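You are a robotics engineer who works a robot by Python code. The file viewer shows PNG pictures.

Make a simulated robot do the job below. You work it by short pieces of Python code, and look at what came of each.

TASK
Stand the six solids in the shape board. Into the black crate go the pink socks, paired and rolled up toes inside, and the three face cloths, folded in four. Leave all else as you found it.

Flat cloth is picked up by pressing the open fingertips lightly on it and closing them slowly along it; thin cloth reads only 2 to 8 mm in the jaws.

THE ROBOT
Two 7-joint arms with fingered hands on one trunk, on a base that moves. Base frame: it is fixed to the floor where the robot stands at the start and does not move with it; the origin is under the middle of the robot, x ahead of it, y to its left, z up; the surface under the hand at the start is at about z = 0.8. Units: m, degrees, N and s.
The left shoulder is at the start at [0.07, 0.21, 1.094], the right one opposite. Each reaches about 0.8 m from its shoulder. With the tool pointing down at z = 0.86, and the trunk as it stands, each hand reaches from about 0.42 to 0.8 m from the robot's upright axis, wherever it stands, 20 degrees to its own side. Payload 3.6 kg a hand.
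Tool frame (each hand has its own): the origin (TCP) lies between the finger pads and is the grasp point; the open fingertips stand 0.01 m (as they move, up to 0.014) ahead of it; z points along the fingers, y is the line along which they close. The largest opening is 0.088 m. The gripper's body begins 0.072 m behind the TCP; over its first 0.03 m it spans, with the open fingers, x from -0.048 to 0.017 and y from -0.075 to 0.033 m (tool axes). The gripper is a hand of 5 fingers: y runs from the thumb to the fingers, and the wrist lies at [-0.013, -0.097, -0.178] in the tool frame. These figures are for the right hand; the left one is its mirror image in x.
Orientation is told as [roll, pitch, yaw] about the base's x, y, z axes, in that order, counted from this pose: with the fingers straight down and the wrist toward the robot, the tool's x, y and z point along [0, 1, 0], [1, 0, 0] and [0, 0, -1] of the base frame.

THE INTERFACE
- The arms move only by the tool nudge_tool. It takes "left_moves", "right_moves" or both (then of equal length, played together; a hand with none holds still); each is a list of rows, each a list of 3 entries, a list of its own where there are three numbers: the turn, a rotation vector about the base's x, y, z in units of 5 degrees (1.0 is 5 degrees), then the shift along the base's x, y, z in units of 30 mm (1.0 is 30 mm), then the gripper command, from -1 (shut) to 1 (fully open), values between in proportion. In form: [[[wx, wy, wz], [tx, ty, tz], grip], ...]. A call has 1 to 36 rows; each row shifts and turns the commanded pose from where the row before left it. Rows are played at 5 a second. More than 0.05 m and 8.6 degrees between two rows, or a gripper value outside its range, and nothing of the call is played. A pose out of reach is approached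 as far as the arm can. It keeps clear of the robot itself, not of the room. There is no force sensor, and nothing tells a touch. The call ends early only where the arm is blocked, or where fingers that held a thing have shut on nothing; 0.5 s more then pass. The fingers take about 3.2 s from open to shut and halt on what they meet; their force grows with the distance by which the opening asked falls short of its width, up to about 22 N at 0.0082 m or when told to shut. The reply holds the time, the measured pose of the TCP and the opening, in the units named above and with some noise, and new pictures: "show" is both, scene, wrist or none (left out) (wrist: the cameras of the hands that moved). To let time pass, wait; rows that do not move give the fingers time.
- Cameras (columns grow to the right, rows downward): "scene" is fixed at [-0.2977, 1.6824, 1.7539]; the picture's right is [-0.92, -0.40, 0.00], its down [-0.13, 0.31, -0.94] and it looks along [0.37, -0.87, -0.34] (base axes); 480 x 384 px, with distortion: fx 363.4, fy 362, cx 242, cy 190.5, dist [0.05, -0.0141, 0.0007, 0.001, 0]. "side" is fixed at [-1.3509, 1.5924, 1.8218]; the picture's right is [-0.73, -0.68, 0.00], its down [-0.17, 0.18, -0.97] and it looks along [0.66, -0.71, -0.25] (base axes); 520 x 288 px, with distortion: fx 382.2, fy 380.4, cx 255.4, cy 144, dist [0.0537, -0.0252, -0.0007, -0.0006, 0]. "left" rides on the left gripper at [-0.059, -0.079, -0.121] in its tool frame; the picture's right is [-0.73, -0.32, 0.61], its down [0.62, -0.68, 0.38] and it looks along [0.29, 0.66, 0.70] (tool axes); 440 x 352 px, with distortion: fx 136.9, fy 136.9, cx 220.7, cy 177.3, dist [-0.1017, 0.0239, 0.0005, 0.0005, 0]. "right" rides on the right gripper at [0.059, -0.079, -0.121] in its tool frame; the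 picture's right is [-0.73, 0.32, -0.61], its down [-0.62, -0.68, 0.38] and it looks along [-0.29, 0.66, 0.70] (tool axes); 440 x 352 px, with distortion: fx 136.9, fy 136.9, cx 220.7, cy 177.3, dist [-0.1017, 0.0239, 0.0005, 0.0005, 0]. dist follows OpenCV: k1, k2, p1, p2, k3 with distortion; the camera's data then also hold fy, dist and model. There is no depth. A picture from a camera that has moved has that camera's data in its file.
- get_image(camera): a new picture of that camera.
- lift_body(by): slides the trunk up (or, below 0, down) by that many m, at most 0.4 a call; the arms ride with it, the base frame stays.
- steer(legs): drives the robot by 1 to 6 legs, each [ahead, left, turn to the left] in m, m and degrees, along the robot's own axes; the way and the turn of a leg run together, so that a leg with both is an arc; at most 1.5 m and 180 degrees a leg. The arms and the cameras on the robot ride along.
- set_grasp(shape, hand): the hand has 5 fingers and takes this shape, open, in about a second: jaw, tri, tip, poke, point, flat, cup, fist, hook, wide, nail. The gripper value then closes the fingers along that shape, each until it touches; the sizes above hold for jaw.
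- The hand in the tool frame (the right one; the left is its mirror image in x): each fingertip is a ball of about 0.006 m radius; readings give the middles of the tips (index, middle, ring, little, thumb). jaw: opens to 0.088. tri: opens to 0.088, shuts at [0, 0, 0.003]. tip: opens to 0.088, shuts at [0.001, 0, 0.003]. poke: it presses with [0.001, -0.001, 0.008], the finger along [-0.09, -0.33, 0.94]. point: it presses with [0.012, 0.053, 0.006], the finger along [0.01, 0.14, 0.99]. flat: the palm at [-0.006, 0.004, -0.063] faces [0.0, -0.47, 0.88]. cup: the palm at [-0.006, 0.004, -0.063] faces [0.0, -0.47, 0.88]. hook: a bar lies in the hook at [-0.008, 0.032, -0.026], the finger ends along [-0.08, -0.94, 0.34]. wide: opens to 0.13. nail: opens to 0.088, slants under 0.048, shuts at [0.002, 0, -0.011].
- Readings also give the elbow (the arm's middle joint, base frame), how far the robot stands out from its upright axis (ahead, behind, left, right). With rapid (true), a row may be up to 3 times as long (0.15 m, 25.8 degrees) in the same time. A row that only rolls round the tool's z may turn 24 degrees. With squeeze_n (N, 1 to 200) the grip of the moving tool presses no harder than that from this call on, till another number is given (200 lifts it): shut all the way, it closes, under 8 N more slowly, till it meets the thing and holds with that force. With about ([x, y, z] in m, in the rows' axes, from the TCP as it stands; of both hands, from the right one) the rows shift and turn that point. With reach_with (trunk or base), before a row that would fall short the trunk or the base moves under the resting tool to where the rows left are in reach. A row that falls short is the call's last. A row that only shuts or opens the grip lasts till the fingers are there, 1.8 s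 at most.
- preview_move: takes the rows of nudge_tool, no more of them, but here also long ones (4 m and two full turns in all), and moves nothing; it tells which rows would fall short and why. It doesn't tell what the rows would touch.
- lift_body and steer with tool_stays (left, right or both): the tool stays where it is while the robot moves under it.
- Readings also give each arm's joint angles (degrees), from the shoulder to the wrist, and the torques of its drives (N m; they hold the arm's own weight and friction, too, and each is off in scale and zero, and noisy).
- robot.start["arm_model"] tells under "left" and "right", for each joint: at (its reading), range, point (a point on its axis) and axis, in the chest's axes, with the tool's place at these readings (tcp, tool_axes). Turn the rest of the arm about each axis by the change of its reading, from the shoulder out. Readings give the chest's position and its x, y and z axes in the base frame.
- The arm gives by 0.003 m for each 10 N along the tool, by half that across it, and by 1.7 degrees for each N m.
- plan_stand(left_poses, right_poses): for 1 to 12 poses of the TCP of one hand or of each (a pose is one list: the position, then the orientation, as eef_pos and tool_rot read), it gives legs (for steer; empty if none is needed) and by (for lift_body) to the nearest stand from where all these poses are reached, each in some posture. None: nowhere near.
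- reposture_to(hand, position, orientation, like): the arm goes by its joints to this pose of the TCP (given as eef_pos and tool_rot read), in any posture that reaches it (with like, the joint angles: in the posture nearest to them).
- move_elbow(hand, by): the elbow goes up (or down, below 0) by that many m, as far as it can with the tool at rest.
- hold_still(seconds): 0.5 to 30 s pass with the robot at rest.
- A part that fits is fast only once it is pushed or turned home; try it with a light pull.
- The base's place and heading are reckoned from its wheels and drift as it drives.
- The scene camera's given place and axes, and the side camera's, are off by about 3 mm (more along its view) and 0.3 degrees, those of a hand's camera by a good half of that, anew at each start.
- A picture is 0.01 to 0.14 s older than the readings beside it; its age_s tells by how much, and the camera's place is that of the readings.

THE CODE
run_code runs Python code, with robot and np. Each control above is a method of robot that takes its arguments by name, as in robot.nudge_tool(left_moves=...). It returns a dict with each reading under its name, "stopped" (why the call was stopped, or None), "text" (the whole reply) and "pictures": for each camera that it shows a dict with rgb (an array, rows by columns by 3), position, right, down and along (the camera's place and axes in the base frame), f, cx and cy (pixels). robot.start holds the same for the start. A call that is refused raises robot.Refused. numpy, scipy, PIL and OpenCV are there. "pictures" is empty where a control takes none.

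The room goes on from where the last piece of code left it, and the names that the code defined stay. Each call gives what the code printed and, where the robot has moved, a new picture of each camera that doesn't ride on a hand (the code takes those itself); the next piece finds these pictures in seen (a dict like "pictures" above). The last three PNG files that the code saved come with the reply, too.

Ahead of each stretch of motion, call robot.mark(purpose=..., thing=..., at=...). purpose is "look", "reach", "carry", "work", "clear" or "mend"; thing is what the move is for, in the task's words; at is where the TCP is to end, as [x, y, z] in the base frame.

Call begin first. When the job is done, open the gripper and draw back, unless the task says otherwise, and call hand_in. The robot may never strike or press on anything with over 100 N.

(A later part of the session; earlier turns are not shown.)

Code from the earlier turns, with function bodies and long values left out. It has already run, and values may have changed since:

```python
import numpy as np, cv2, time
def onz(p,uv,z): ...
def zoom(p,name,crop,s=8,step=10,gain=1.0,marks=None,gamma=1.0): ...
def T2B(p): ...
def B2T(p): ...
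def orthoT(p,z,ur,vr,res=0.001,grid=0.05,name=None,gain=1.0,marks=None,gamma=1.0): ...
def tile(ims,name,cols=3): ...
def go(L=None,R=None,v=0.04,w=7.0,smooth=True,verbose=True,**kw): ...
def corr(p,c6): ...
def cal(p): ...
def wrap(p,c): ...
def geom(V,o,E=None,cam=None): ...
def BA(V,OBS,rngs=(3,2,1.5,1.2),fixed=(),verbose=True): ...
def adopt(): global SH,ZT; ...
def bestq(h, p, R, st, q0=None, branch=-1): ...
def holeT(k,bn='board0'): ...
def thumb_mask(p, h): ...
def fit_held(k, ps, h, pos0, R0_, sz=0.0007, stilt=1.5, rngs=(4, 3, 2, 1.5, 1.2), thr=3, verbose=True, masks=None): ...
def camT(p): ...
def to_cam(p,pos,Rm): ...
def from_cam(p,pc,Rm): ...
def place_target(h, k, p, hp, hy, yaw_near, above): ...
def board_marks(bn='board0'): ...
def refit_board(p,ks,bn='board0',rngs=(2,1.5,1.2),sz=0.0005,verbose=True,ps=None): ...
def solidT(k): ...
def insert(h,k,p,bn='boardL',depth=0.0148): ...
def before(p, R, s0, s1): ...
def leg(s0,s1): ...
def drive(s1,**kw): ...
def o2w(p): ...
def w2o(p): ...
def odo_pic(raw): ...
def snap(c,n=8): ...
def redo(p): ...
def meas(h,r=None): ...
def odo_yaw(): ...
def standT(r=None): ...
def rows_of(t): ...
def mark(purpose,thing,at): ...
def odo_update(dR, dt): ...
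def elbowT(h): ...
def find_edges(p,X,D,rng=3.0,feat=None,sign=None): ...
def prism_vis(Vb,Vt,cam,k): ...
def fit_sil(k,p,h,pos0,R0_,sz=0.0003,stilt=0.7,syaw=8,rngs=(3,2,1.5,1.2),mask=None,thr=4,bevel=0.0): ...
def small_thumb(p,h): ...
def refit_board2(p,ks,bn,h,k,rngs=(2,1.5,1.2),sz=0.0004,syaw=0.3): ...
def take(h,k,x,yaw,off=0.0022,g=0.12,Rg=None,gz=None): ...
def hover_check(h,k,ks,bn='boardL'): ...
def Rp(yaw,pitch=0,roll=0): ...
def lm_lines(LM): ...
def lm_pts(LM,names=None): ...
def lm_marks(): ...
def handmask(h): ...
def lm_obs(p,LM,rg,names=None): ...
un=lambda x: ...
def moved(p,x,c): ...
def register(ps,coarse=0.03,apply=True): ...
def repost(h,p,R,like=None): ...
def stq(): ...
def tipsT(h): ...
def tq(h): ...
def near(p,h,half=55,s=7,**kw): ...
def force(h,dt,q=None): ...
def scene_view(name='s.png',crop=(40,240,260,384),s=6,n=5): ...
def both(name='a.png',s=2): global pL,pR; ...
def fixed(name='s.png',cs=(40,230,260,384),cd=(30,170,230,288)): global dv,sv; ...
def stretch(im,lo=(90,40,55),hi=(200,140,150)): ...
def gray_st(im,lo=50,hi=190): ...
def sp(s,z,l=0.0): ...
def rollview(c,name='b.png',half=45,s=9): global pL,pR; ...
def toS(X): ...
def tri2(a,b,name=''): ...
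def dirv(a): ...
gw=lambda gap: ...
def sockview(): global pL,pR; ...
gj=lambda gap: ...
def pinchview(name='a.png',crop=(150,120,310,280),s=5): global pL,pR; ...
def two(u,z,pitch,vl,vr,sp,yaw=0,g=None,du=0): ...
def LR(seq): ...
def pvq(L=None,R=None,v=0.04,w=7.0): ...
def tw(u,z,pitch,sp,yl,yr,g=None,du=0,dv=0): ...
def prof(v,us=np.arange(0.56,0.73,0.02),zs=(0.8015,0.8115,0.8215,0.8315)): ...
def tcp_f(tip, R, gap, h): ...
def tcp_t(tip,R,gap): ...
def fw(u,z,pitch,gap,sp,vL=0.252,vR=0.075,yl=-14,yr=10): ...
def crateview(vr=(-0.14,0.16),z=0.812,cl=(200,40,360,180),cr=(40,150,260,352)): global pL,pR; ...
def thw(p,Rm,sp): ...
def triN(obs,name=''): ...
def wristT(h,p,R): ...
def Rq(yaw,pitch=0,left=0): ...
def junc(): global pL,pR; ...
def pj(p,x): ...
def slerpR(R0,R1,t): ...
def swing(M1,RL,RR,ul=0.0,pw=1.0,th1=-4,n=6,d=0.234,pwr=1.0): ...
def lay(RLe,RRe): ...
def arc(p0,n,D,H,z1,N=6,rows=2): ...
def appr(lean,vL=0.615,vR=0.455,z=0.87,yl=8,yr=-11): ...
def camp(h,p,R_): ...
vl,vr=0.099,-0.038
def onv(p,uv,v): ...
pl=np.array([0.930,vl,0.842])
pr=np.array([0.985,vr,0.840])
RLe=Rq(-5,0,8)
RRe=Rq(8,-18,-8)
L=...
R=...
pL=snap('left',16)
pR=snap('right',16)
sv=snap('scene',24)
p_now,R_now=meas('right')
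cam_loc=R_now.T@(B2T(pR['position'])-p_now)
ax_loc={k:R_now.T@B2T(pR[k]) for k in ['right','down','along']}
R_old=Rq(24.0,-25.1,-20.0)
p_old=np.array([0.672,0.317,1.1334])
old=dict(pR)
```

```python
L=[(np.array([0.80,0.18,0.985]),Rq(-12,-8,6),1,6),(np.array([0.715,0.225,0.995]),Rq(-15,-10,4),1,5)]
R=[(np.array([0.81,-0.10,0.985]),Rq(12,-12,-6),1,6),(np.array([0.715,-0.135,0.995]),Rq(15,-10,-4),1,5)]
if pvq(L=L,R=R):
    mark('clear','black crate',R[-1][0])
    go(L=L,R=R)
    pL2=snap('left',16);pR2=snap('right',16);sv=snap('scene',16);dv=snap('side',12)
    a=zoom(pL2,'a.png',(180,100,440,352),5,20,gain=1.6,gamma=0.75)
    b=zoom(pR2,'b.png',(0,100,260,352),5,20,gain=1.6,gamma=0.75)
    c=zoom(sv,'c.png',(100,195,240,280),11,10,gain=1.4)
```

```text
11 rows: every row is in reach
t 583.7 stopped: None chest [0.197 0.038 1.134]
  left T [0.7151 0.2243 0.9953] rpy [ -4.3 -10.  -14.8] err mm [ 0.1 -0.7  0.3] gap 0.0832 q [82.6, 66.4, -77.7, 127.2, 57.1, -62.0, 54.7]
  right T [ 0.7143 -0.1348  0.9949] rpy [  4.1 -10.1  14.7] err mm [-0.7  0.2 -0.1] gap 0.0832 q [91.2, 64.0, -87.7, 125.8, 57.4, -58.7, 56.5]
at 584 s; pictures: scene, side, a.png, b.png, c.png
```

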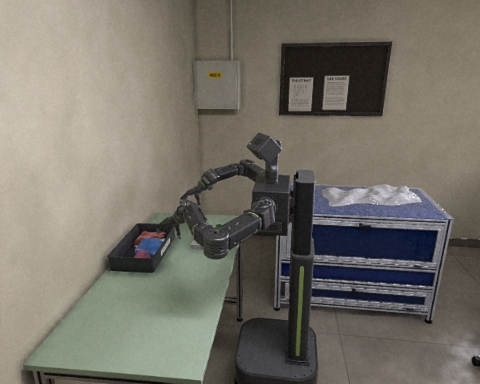

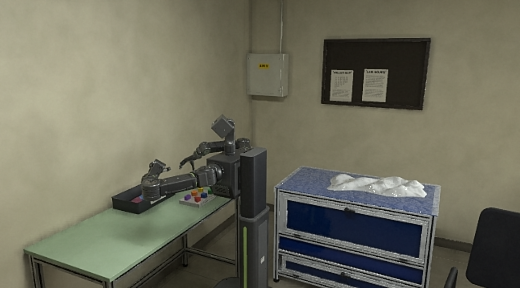

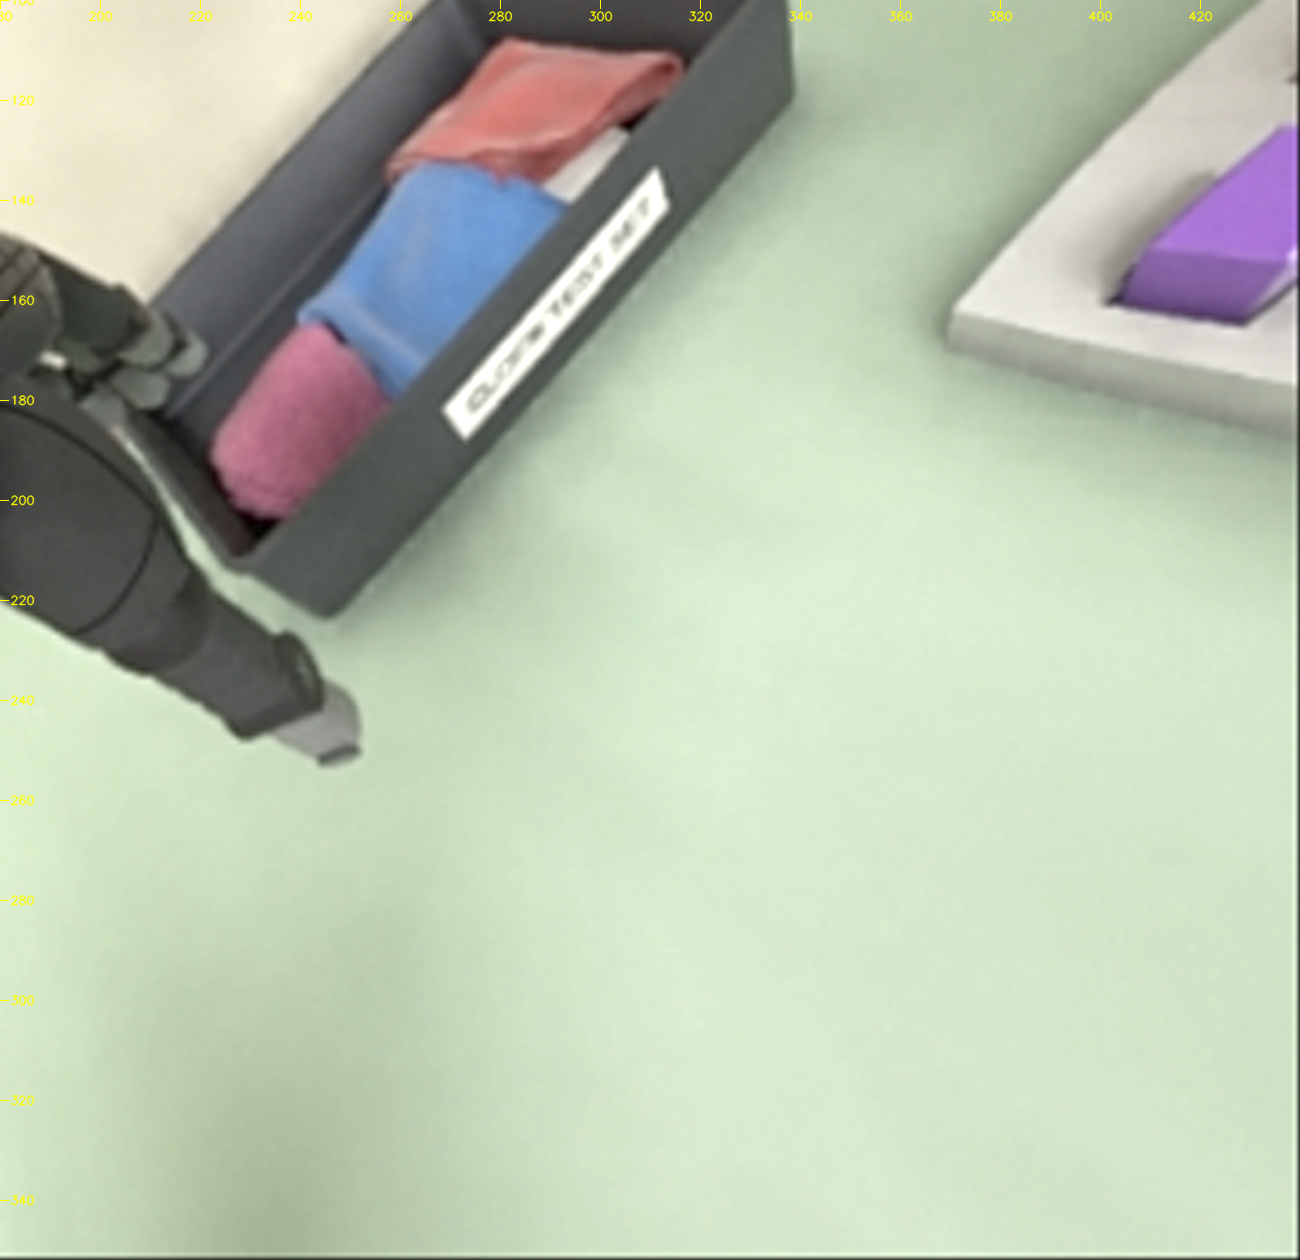

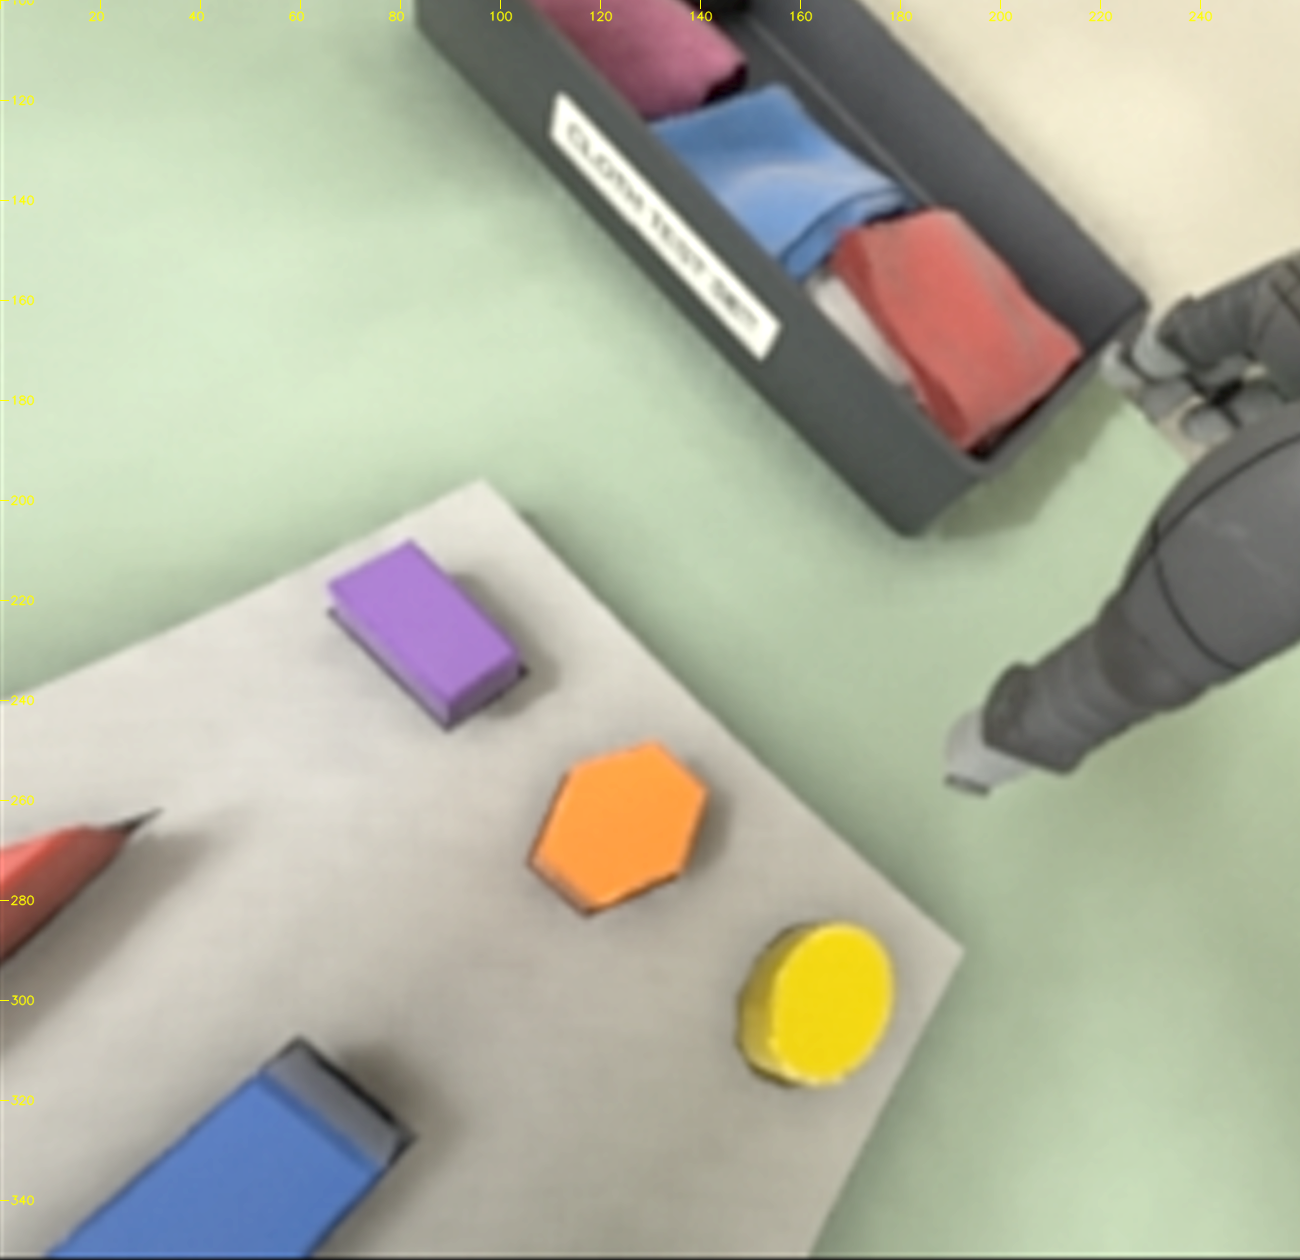

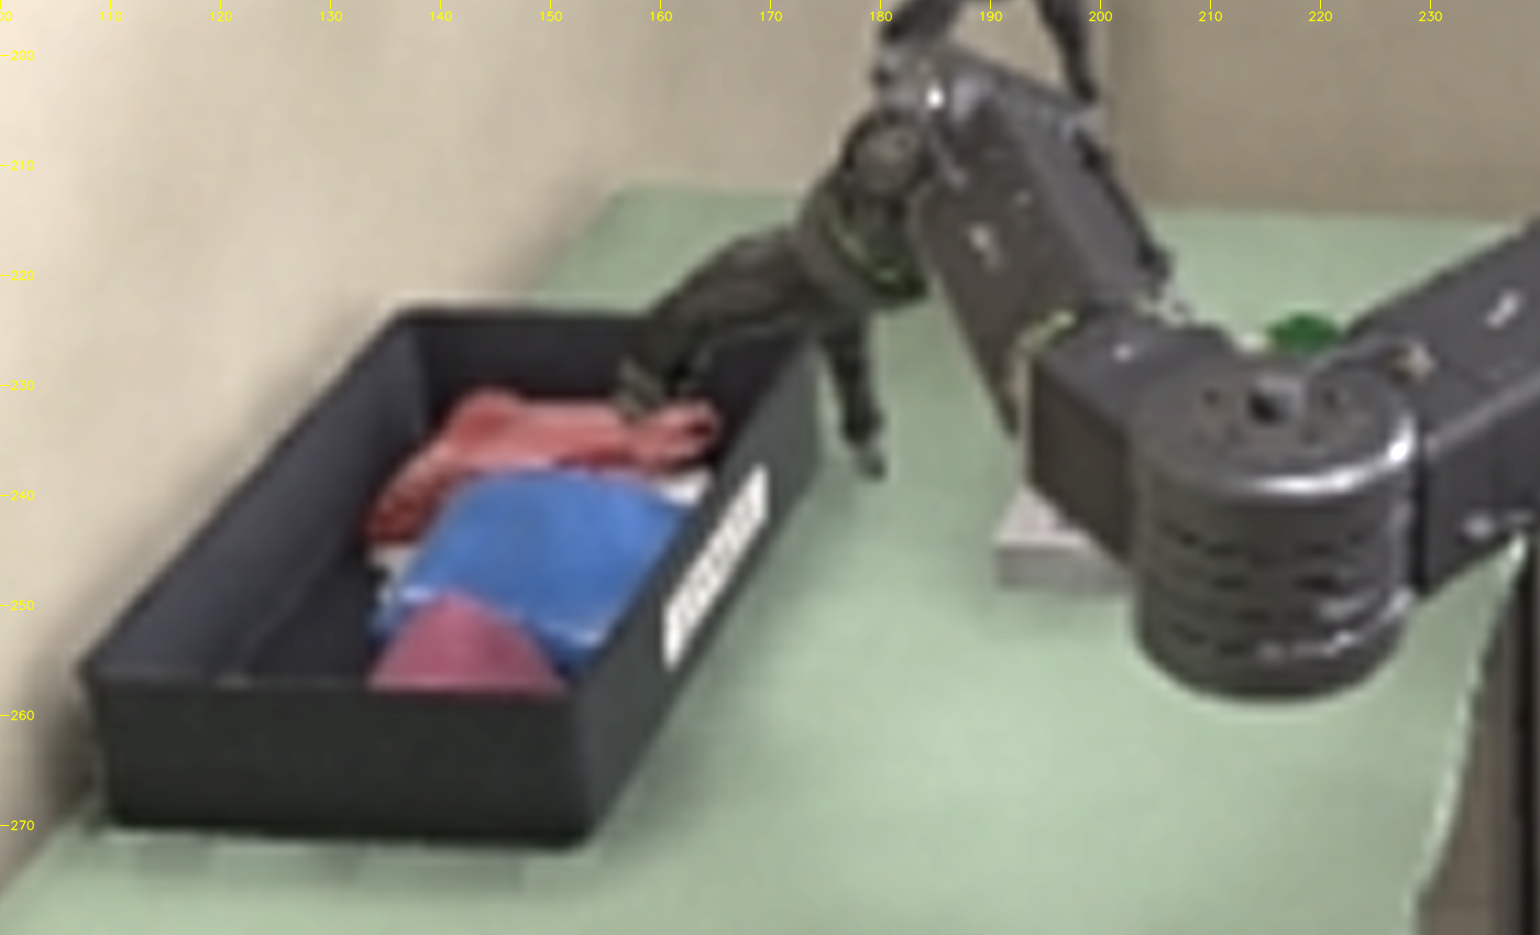

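```python
a=zoom(pR2,'a.png',(150,130,225,200),16,5,gain=1.8,gamma=0.7)
b=zoom(pL2,'b.png',(250,98,325,150),18,5,gain=1.7,gamma=0.7)
c=zoom(dv,'c.png',(100,160,225,220),12,10,gain=1.3)
print('blue lower half, crease-side corner',B2T(onz(pL,np.array((279,273.5)),0.812)).round(3),' upper',B2T(onz(pL,np.array((287,279)),0.832)).round(3))
```

```text
blue lower half, crease-side corner [0.822 0.152 0.812]  upper [0.808 0.144 0.832]
at 584 s; pictures: a.png, b.png, c.png
```

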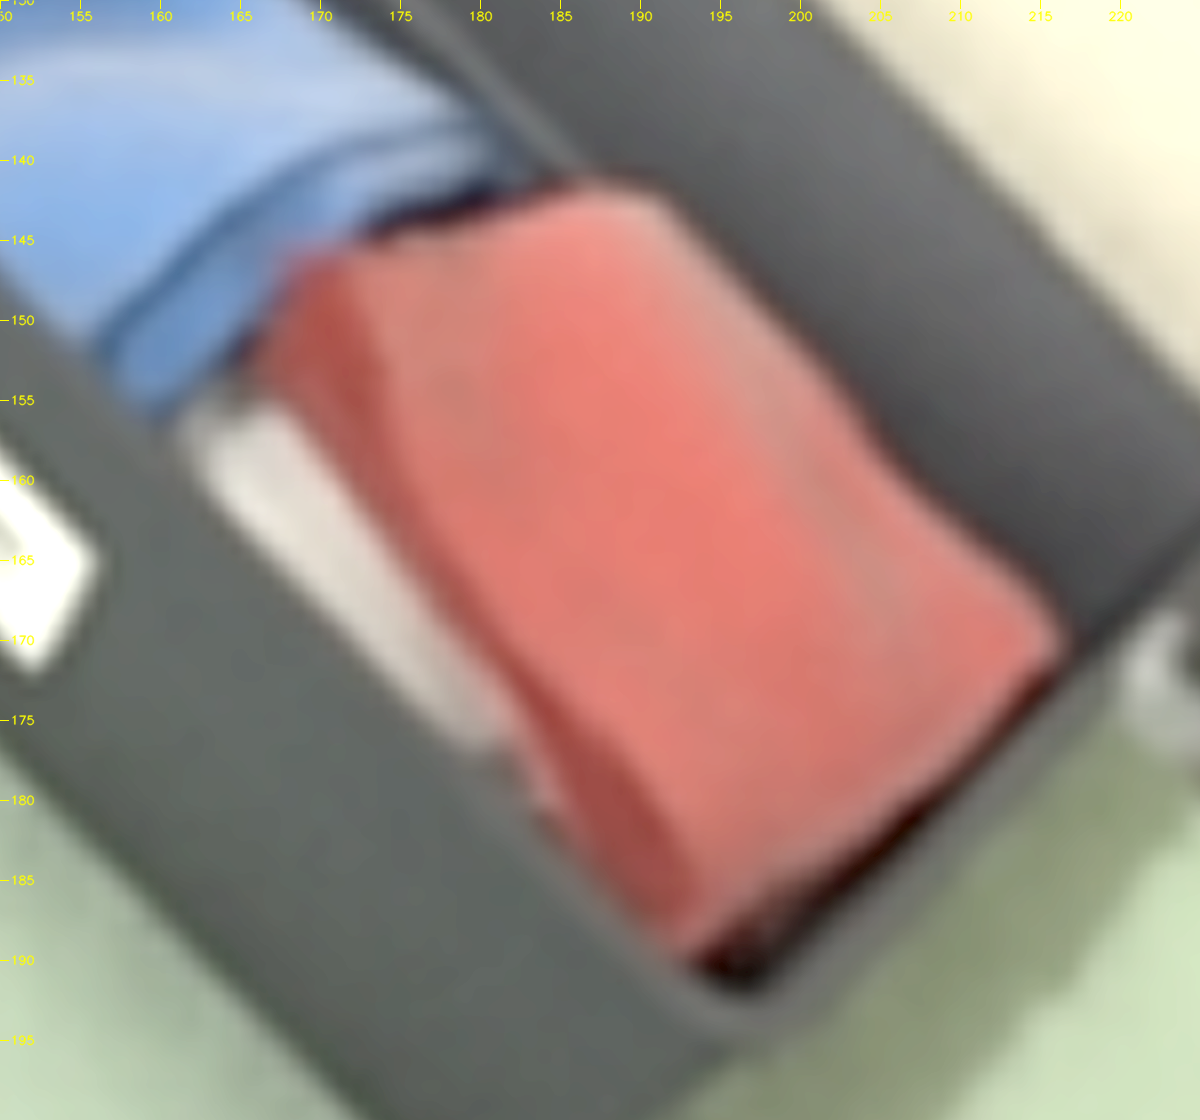

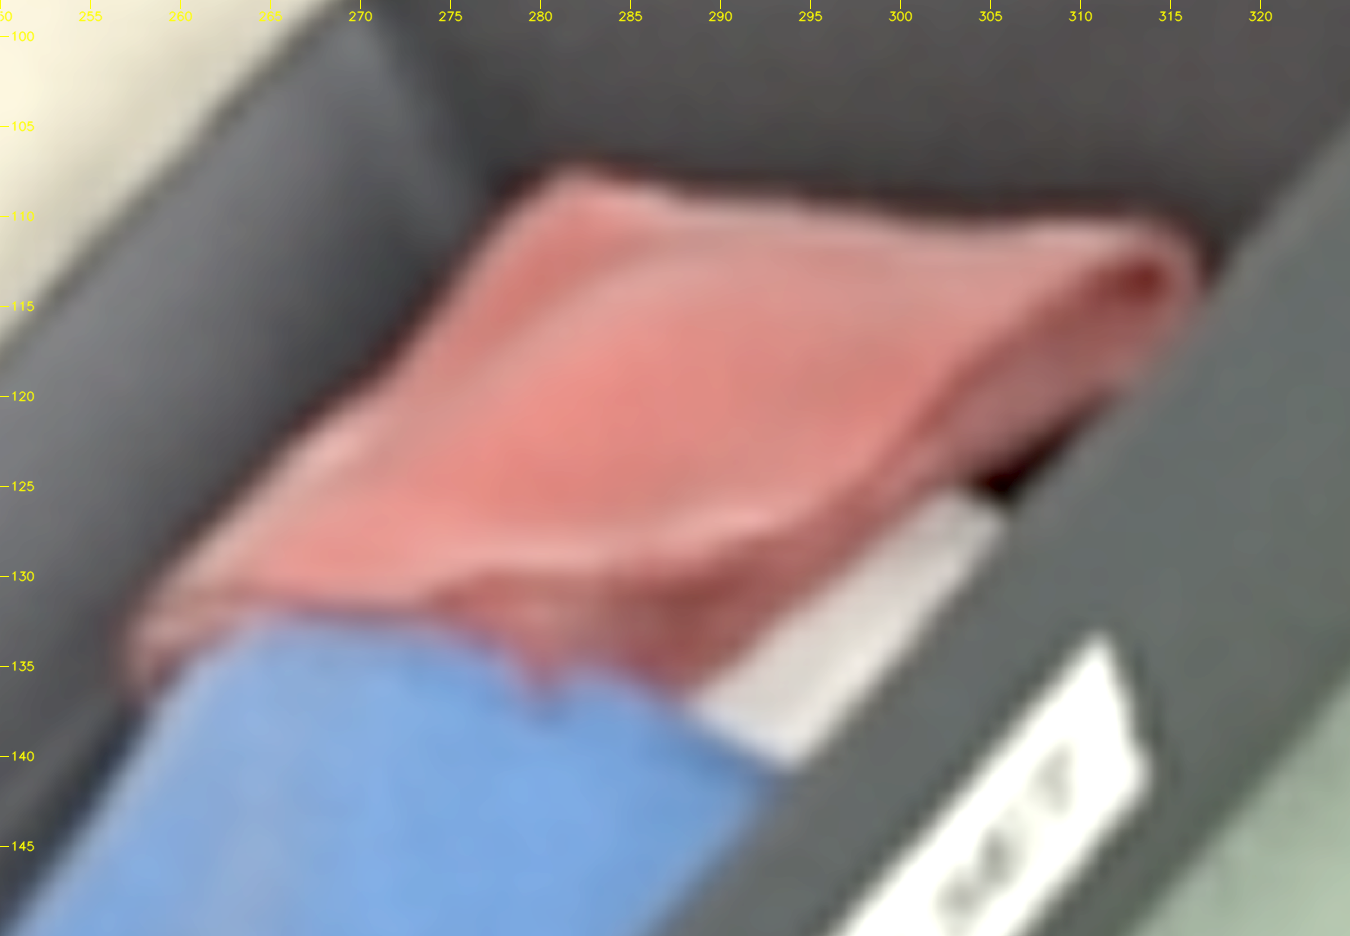

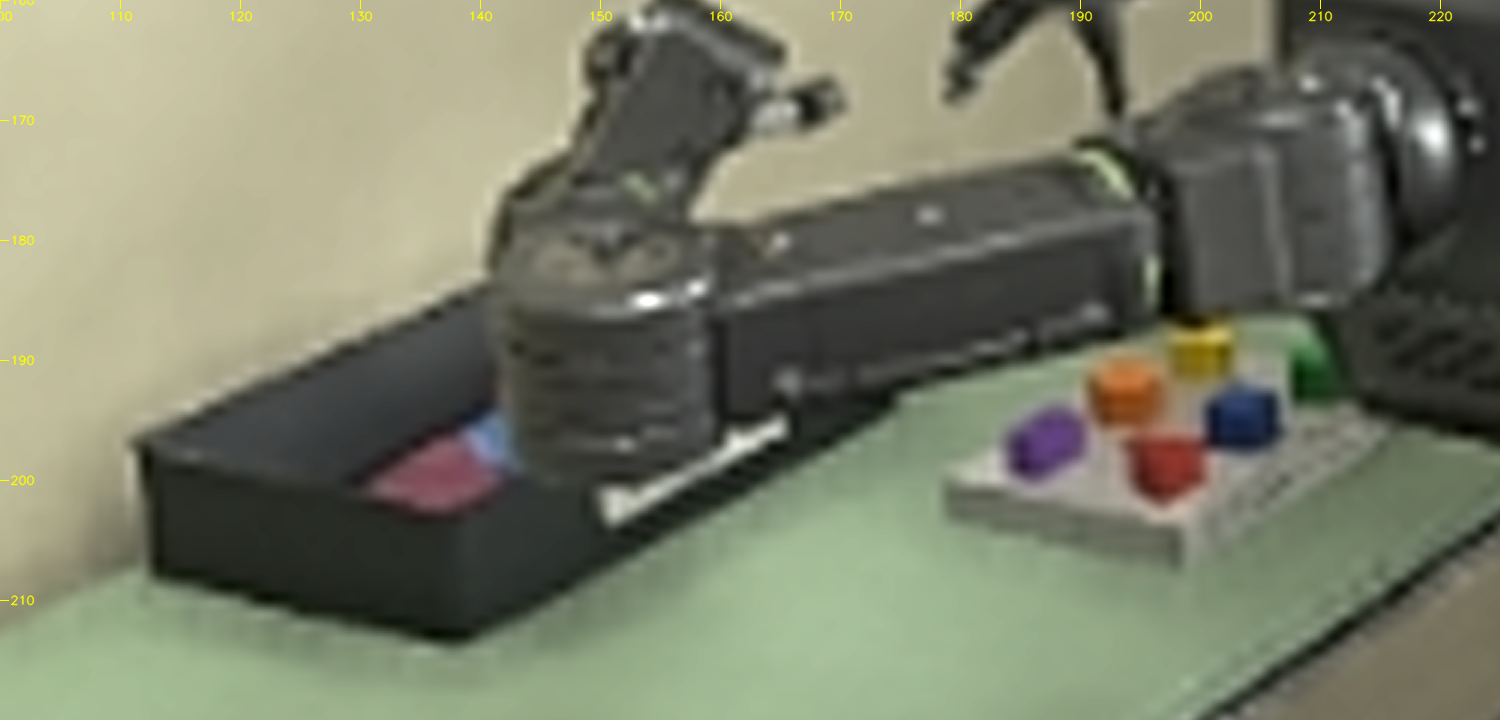

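```python
pR3=snap('right',40)
a=zoom(pR3,'a.png',(178,160,224,200),26,2,gain=2.5,gamma=0.5)
for uv in [(195,190.5),(197,188.5),(200,186),(205,182)]:
    print(uv,[B2T(onz(pR3,np.array(uv,float),z)).round(3) for z in (0.812,0.822)])
im=np.asarray(pR3['f32'])
print(im.shape)
np.set_printoptions(linewidth=220)
print(im[180:194,191:207,0].round(0).astype(int)); print(im[180:194,191:207,1].round(0).astype(int))
```

```text
(195, 190.5) [array([ 0.875, -0.105,  0.812]), array([ 0.866, -0.105,  0.822])]
(197, 188.5) [array([ 0.886, -0.104,  0.812]), array([ 0.877, -0.105,  0.822])]
(200, 186) [array([ 0.902, -0.105,  0.812]), array([ 0.892, -0.105,  0.822])]
(205, 182) [array([ 0.931, -0.106,  0.812]), array([ 0.92 , -0.106,  0.822])]
(352, 440, 3)
[[ 91 105 109 108 105 102 100  99  99  98  97  95  94  92  86  66]
 [ 77  94 103 104 102  99  97  96  95  94  93  93  90  83  65  35]
 [ 70  82  96  99  98  97  94  92  90  91  90  86  77  62  36  13]
 [ 70  77  89  93  93  93  90  87  86  85  81  69  51  31  13  14]
 [ 69  72  80  87  89  88  85  80  77  71  60  43  24  12  15  26]
 [ 69  71  75  83  85  83  79  67  57  47  34  19  11  16  28  37]
 [ 65  68  74  79  79  75  66  49  39  28  17  11  17  27  37  43]
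 [ 60  67  75  77  71  58  45  36  28  18  13  18  28  37  43  44]
 [ 60  67  76  71  54  36  28  29  20  14  18  28  38  43  44  45]
 [ 57  62  64  49  29  19  17  18  14  19  28  38  43  45  46  49]
 [ 48  49  40  23  12  12  10  12  18  28  38  43  44  45  51  54]
 [ 44  44  37  22  10   7   8  16  27  37  43  45  45  51  56  56]
 [ 39  42  42  36  24  18  19  28  36  42  44  45  49  55  57  56]
 [ 35  39  42  44  43  39  37  40  43  44  44  47  53  57  58  58]]
[[41 51 52 51 49 48 48 48 48 48 48 48 49 51 51 38]
 [30 43 49 49 48 47 47 47 48 49 49 50 51 49 38 17]
 [25 35 46 47 47 47 46 47 48 50 51 50 45 37 18  2]
 [26 31 41 44 45 46 46 47 49 50 49 41 28 14  3  9]
 [26 28 34 41 43 45 45 46 46 44 37 24 10  2 10 24]
 [27 28 32 39 43 45 45 38 34 28 19  8  4 12 25 36]
 [27 27 31 38 42 42 39 27 21 15  8  5 13 25 36 43]
 [28 28 34 40 38 32 24 19 16 10  8 15 26 36 43 45]
 [34 34 40 39 28 16 13 17 12  9 16 27 37 43 45 47]
 [39 38 37 25 11  6  7 11 10 16 27 37 43 46 48 52]
 [40 35 25  9  2  5  5  8 16 27 37 43 45 48 55 59]
 [42 40 31 16  5  4  5 14 26 36 43 46 47 54 61 61]
 [40 42 41 35 23 17 18 26 36 42 45 47 53 59 62 62]
 [37 40 43 44 43 39 37 39 43 45 46 50 57 63 64 64]]
at 584 s; pictures: a.png
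```

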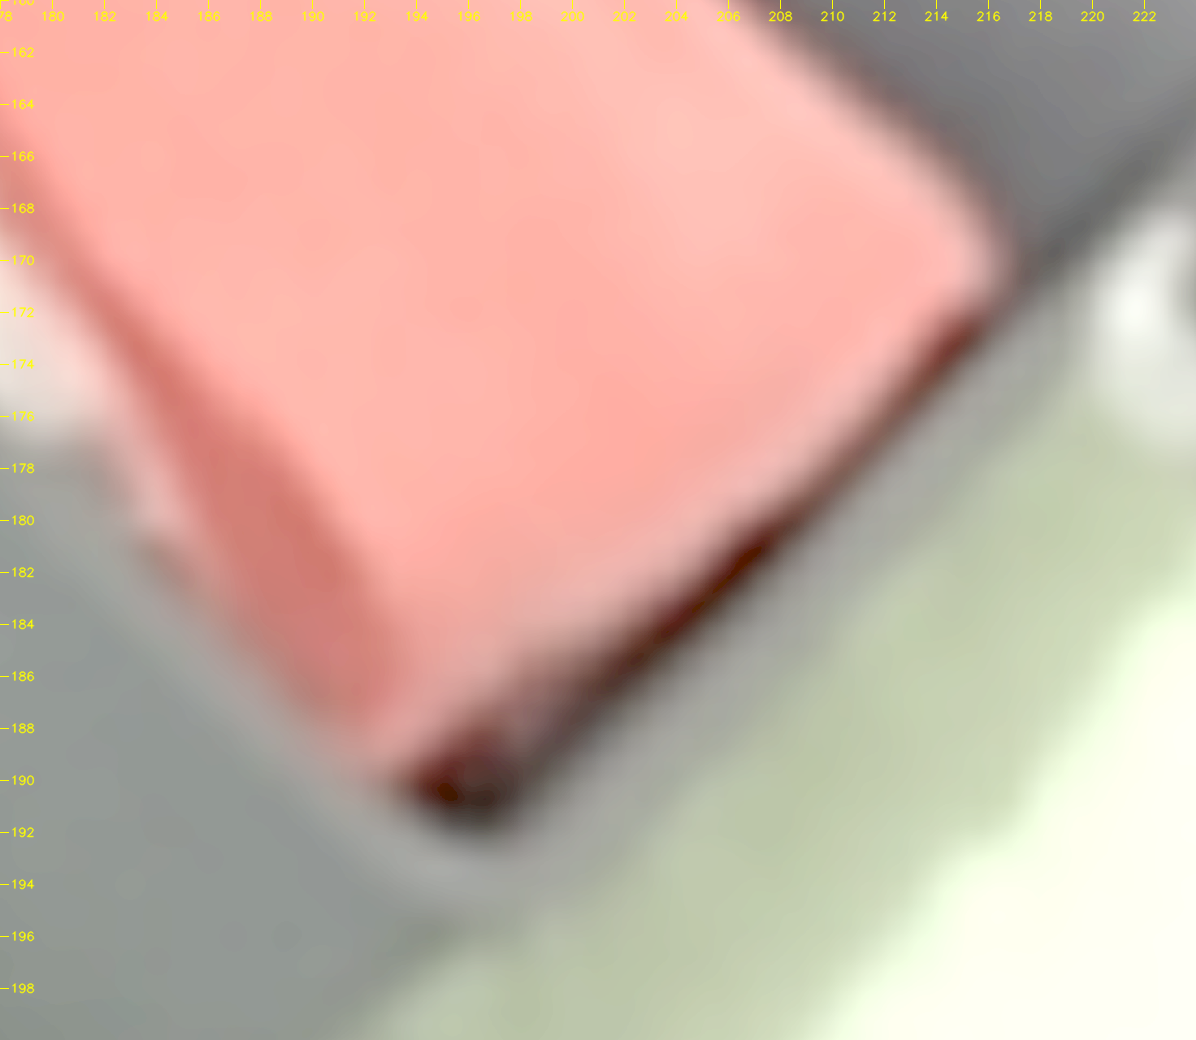

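Request:
hand_in()

```text
Handed in.
```

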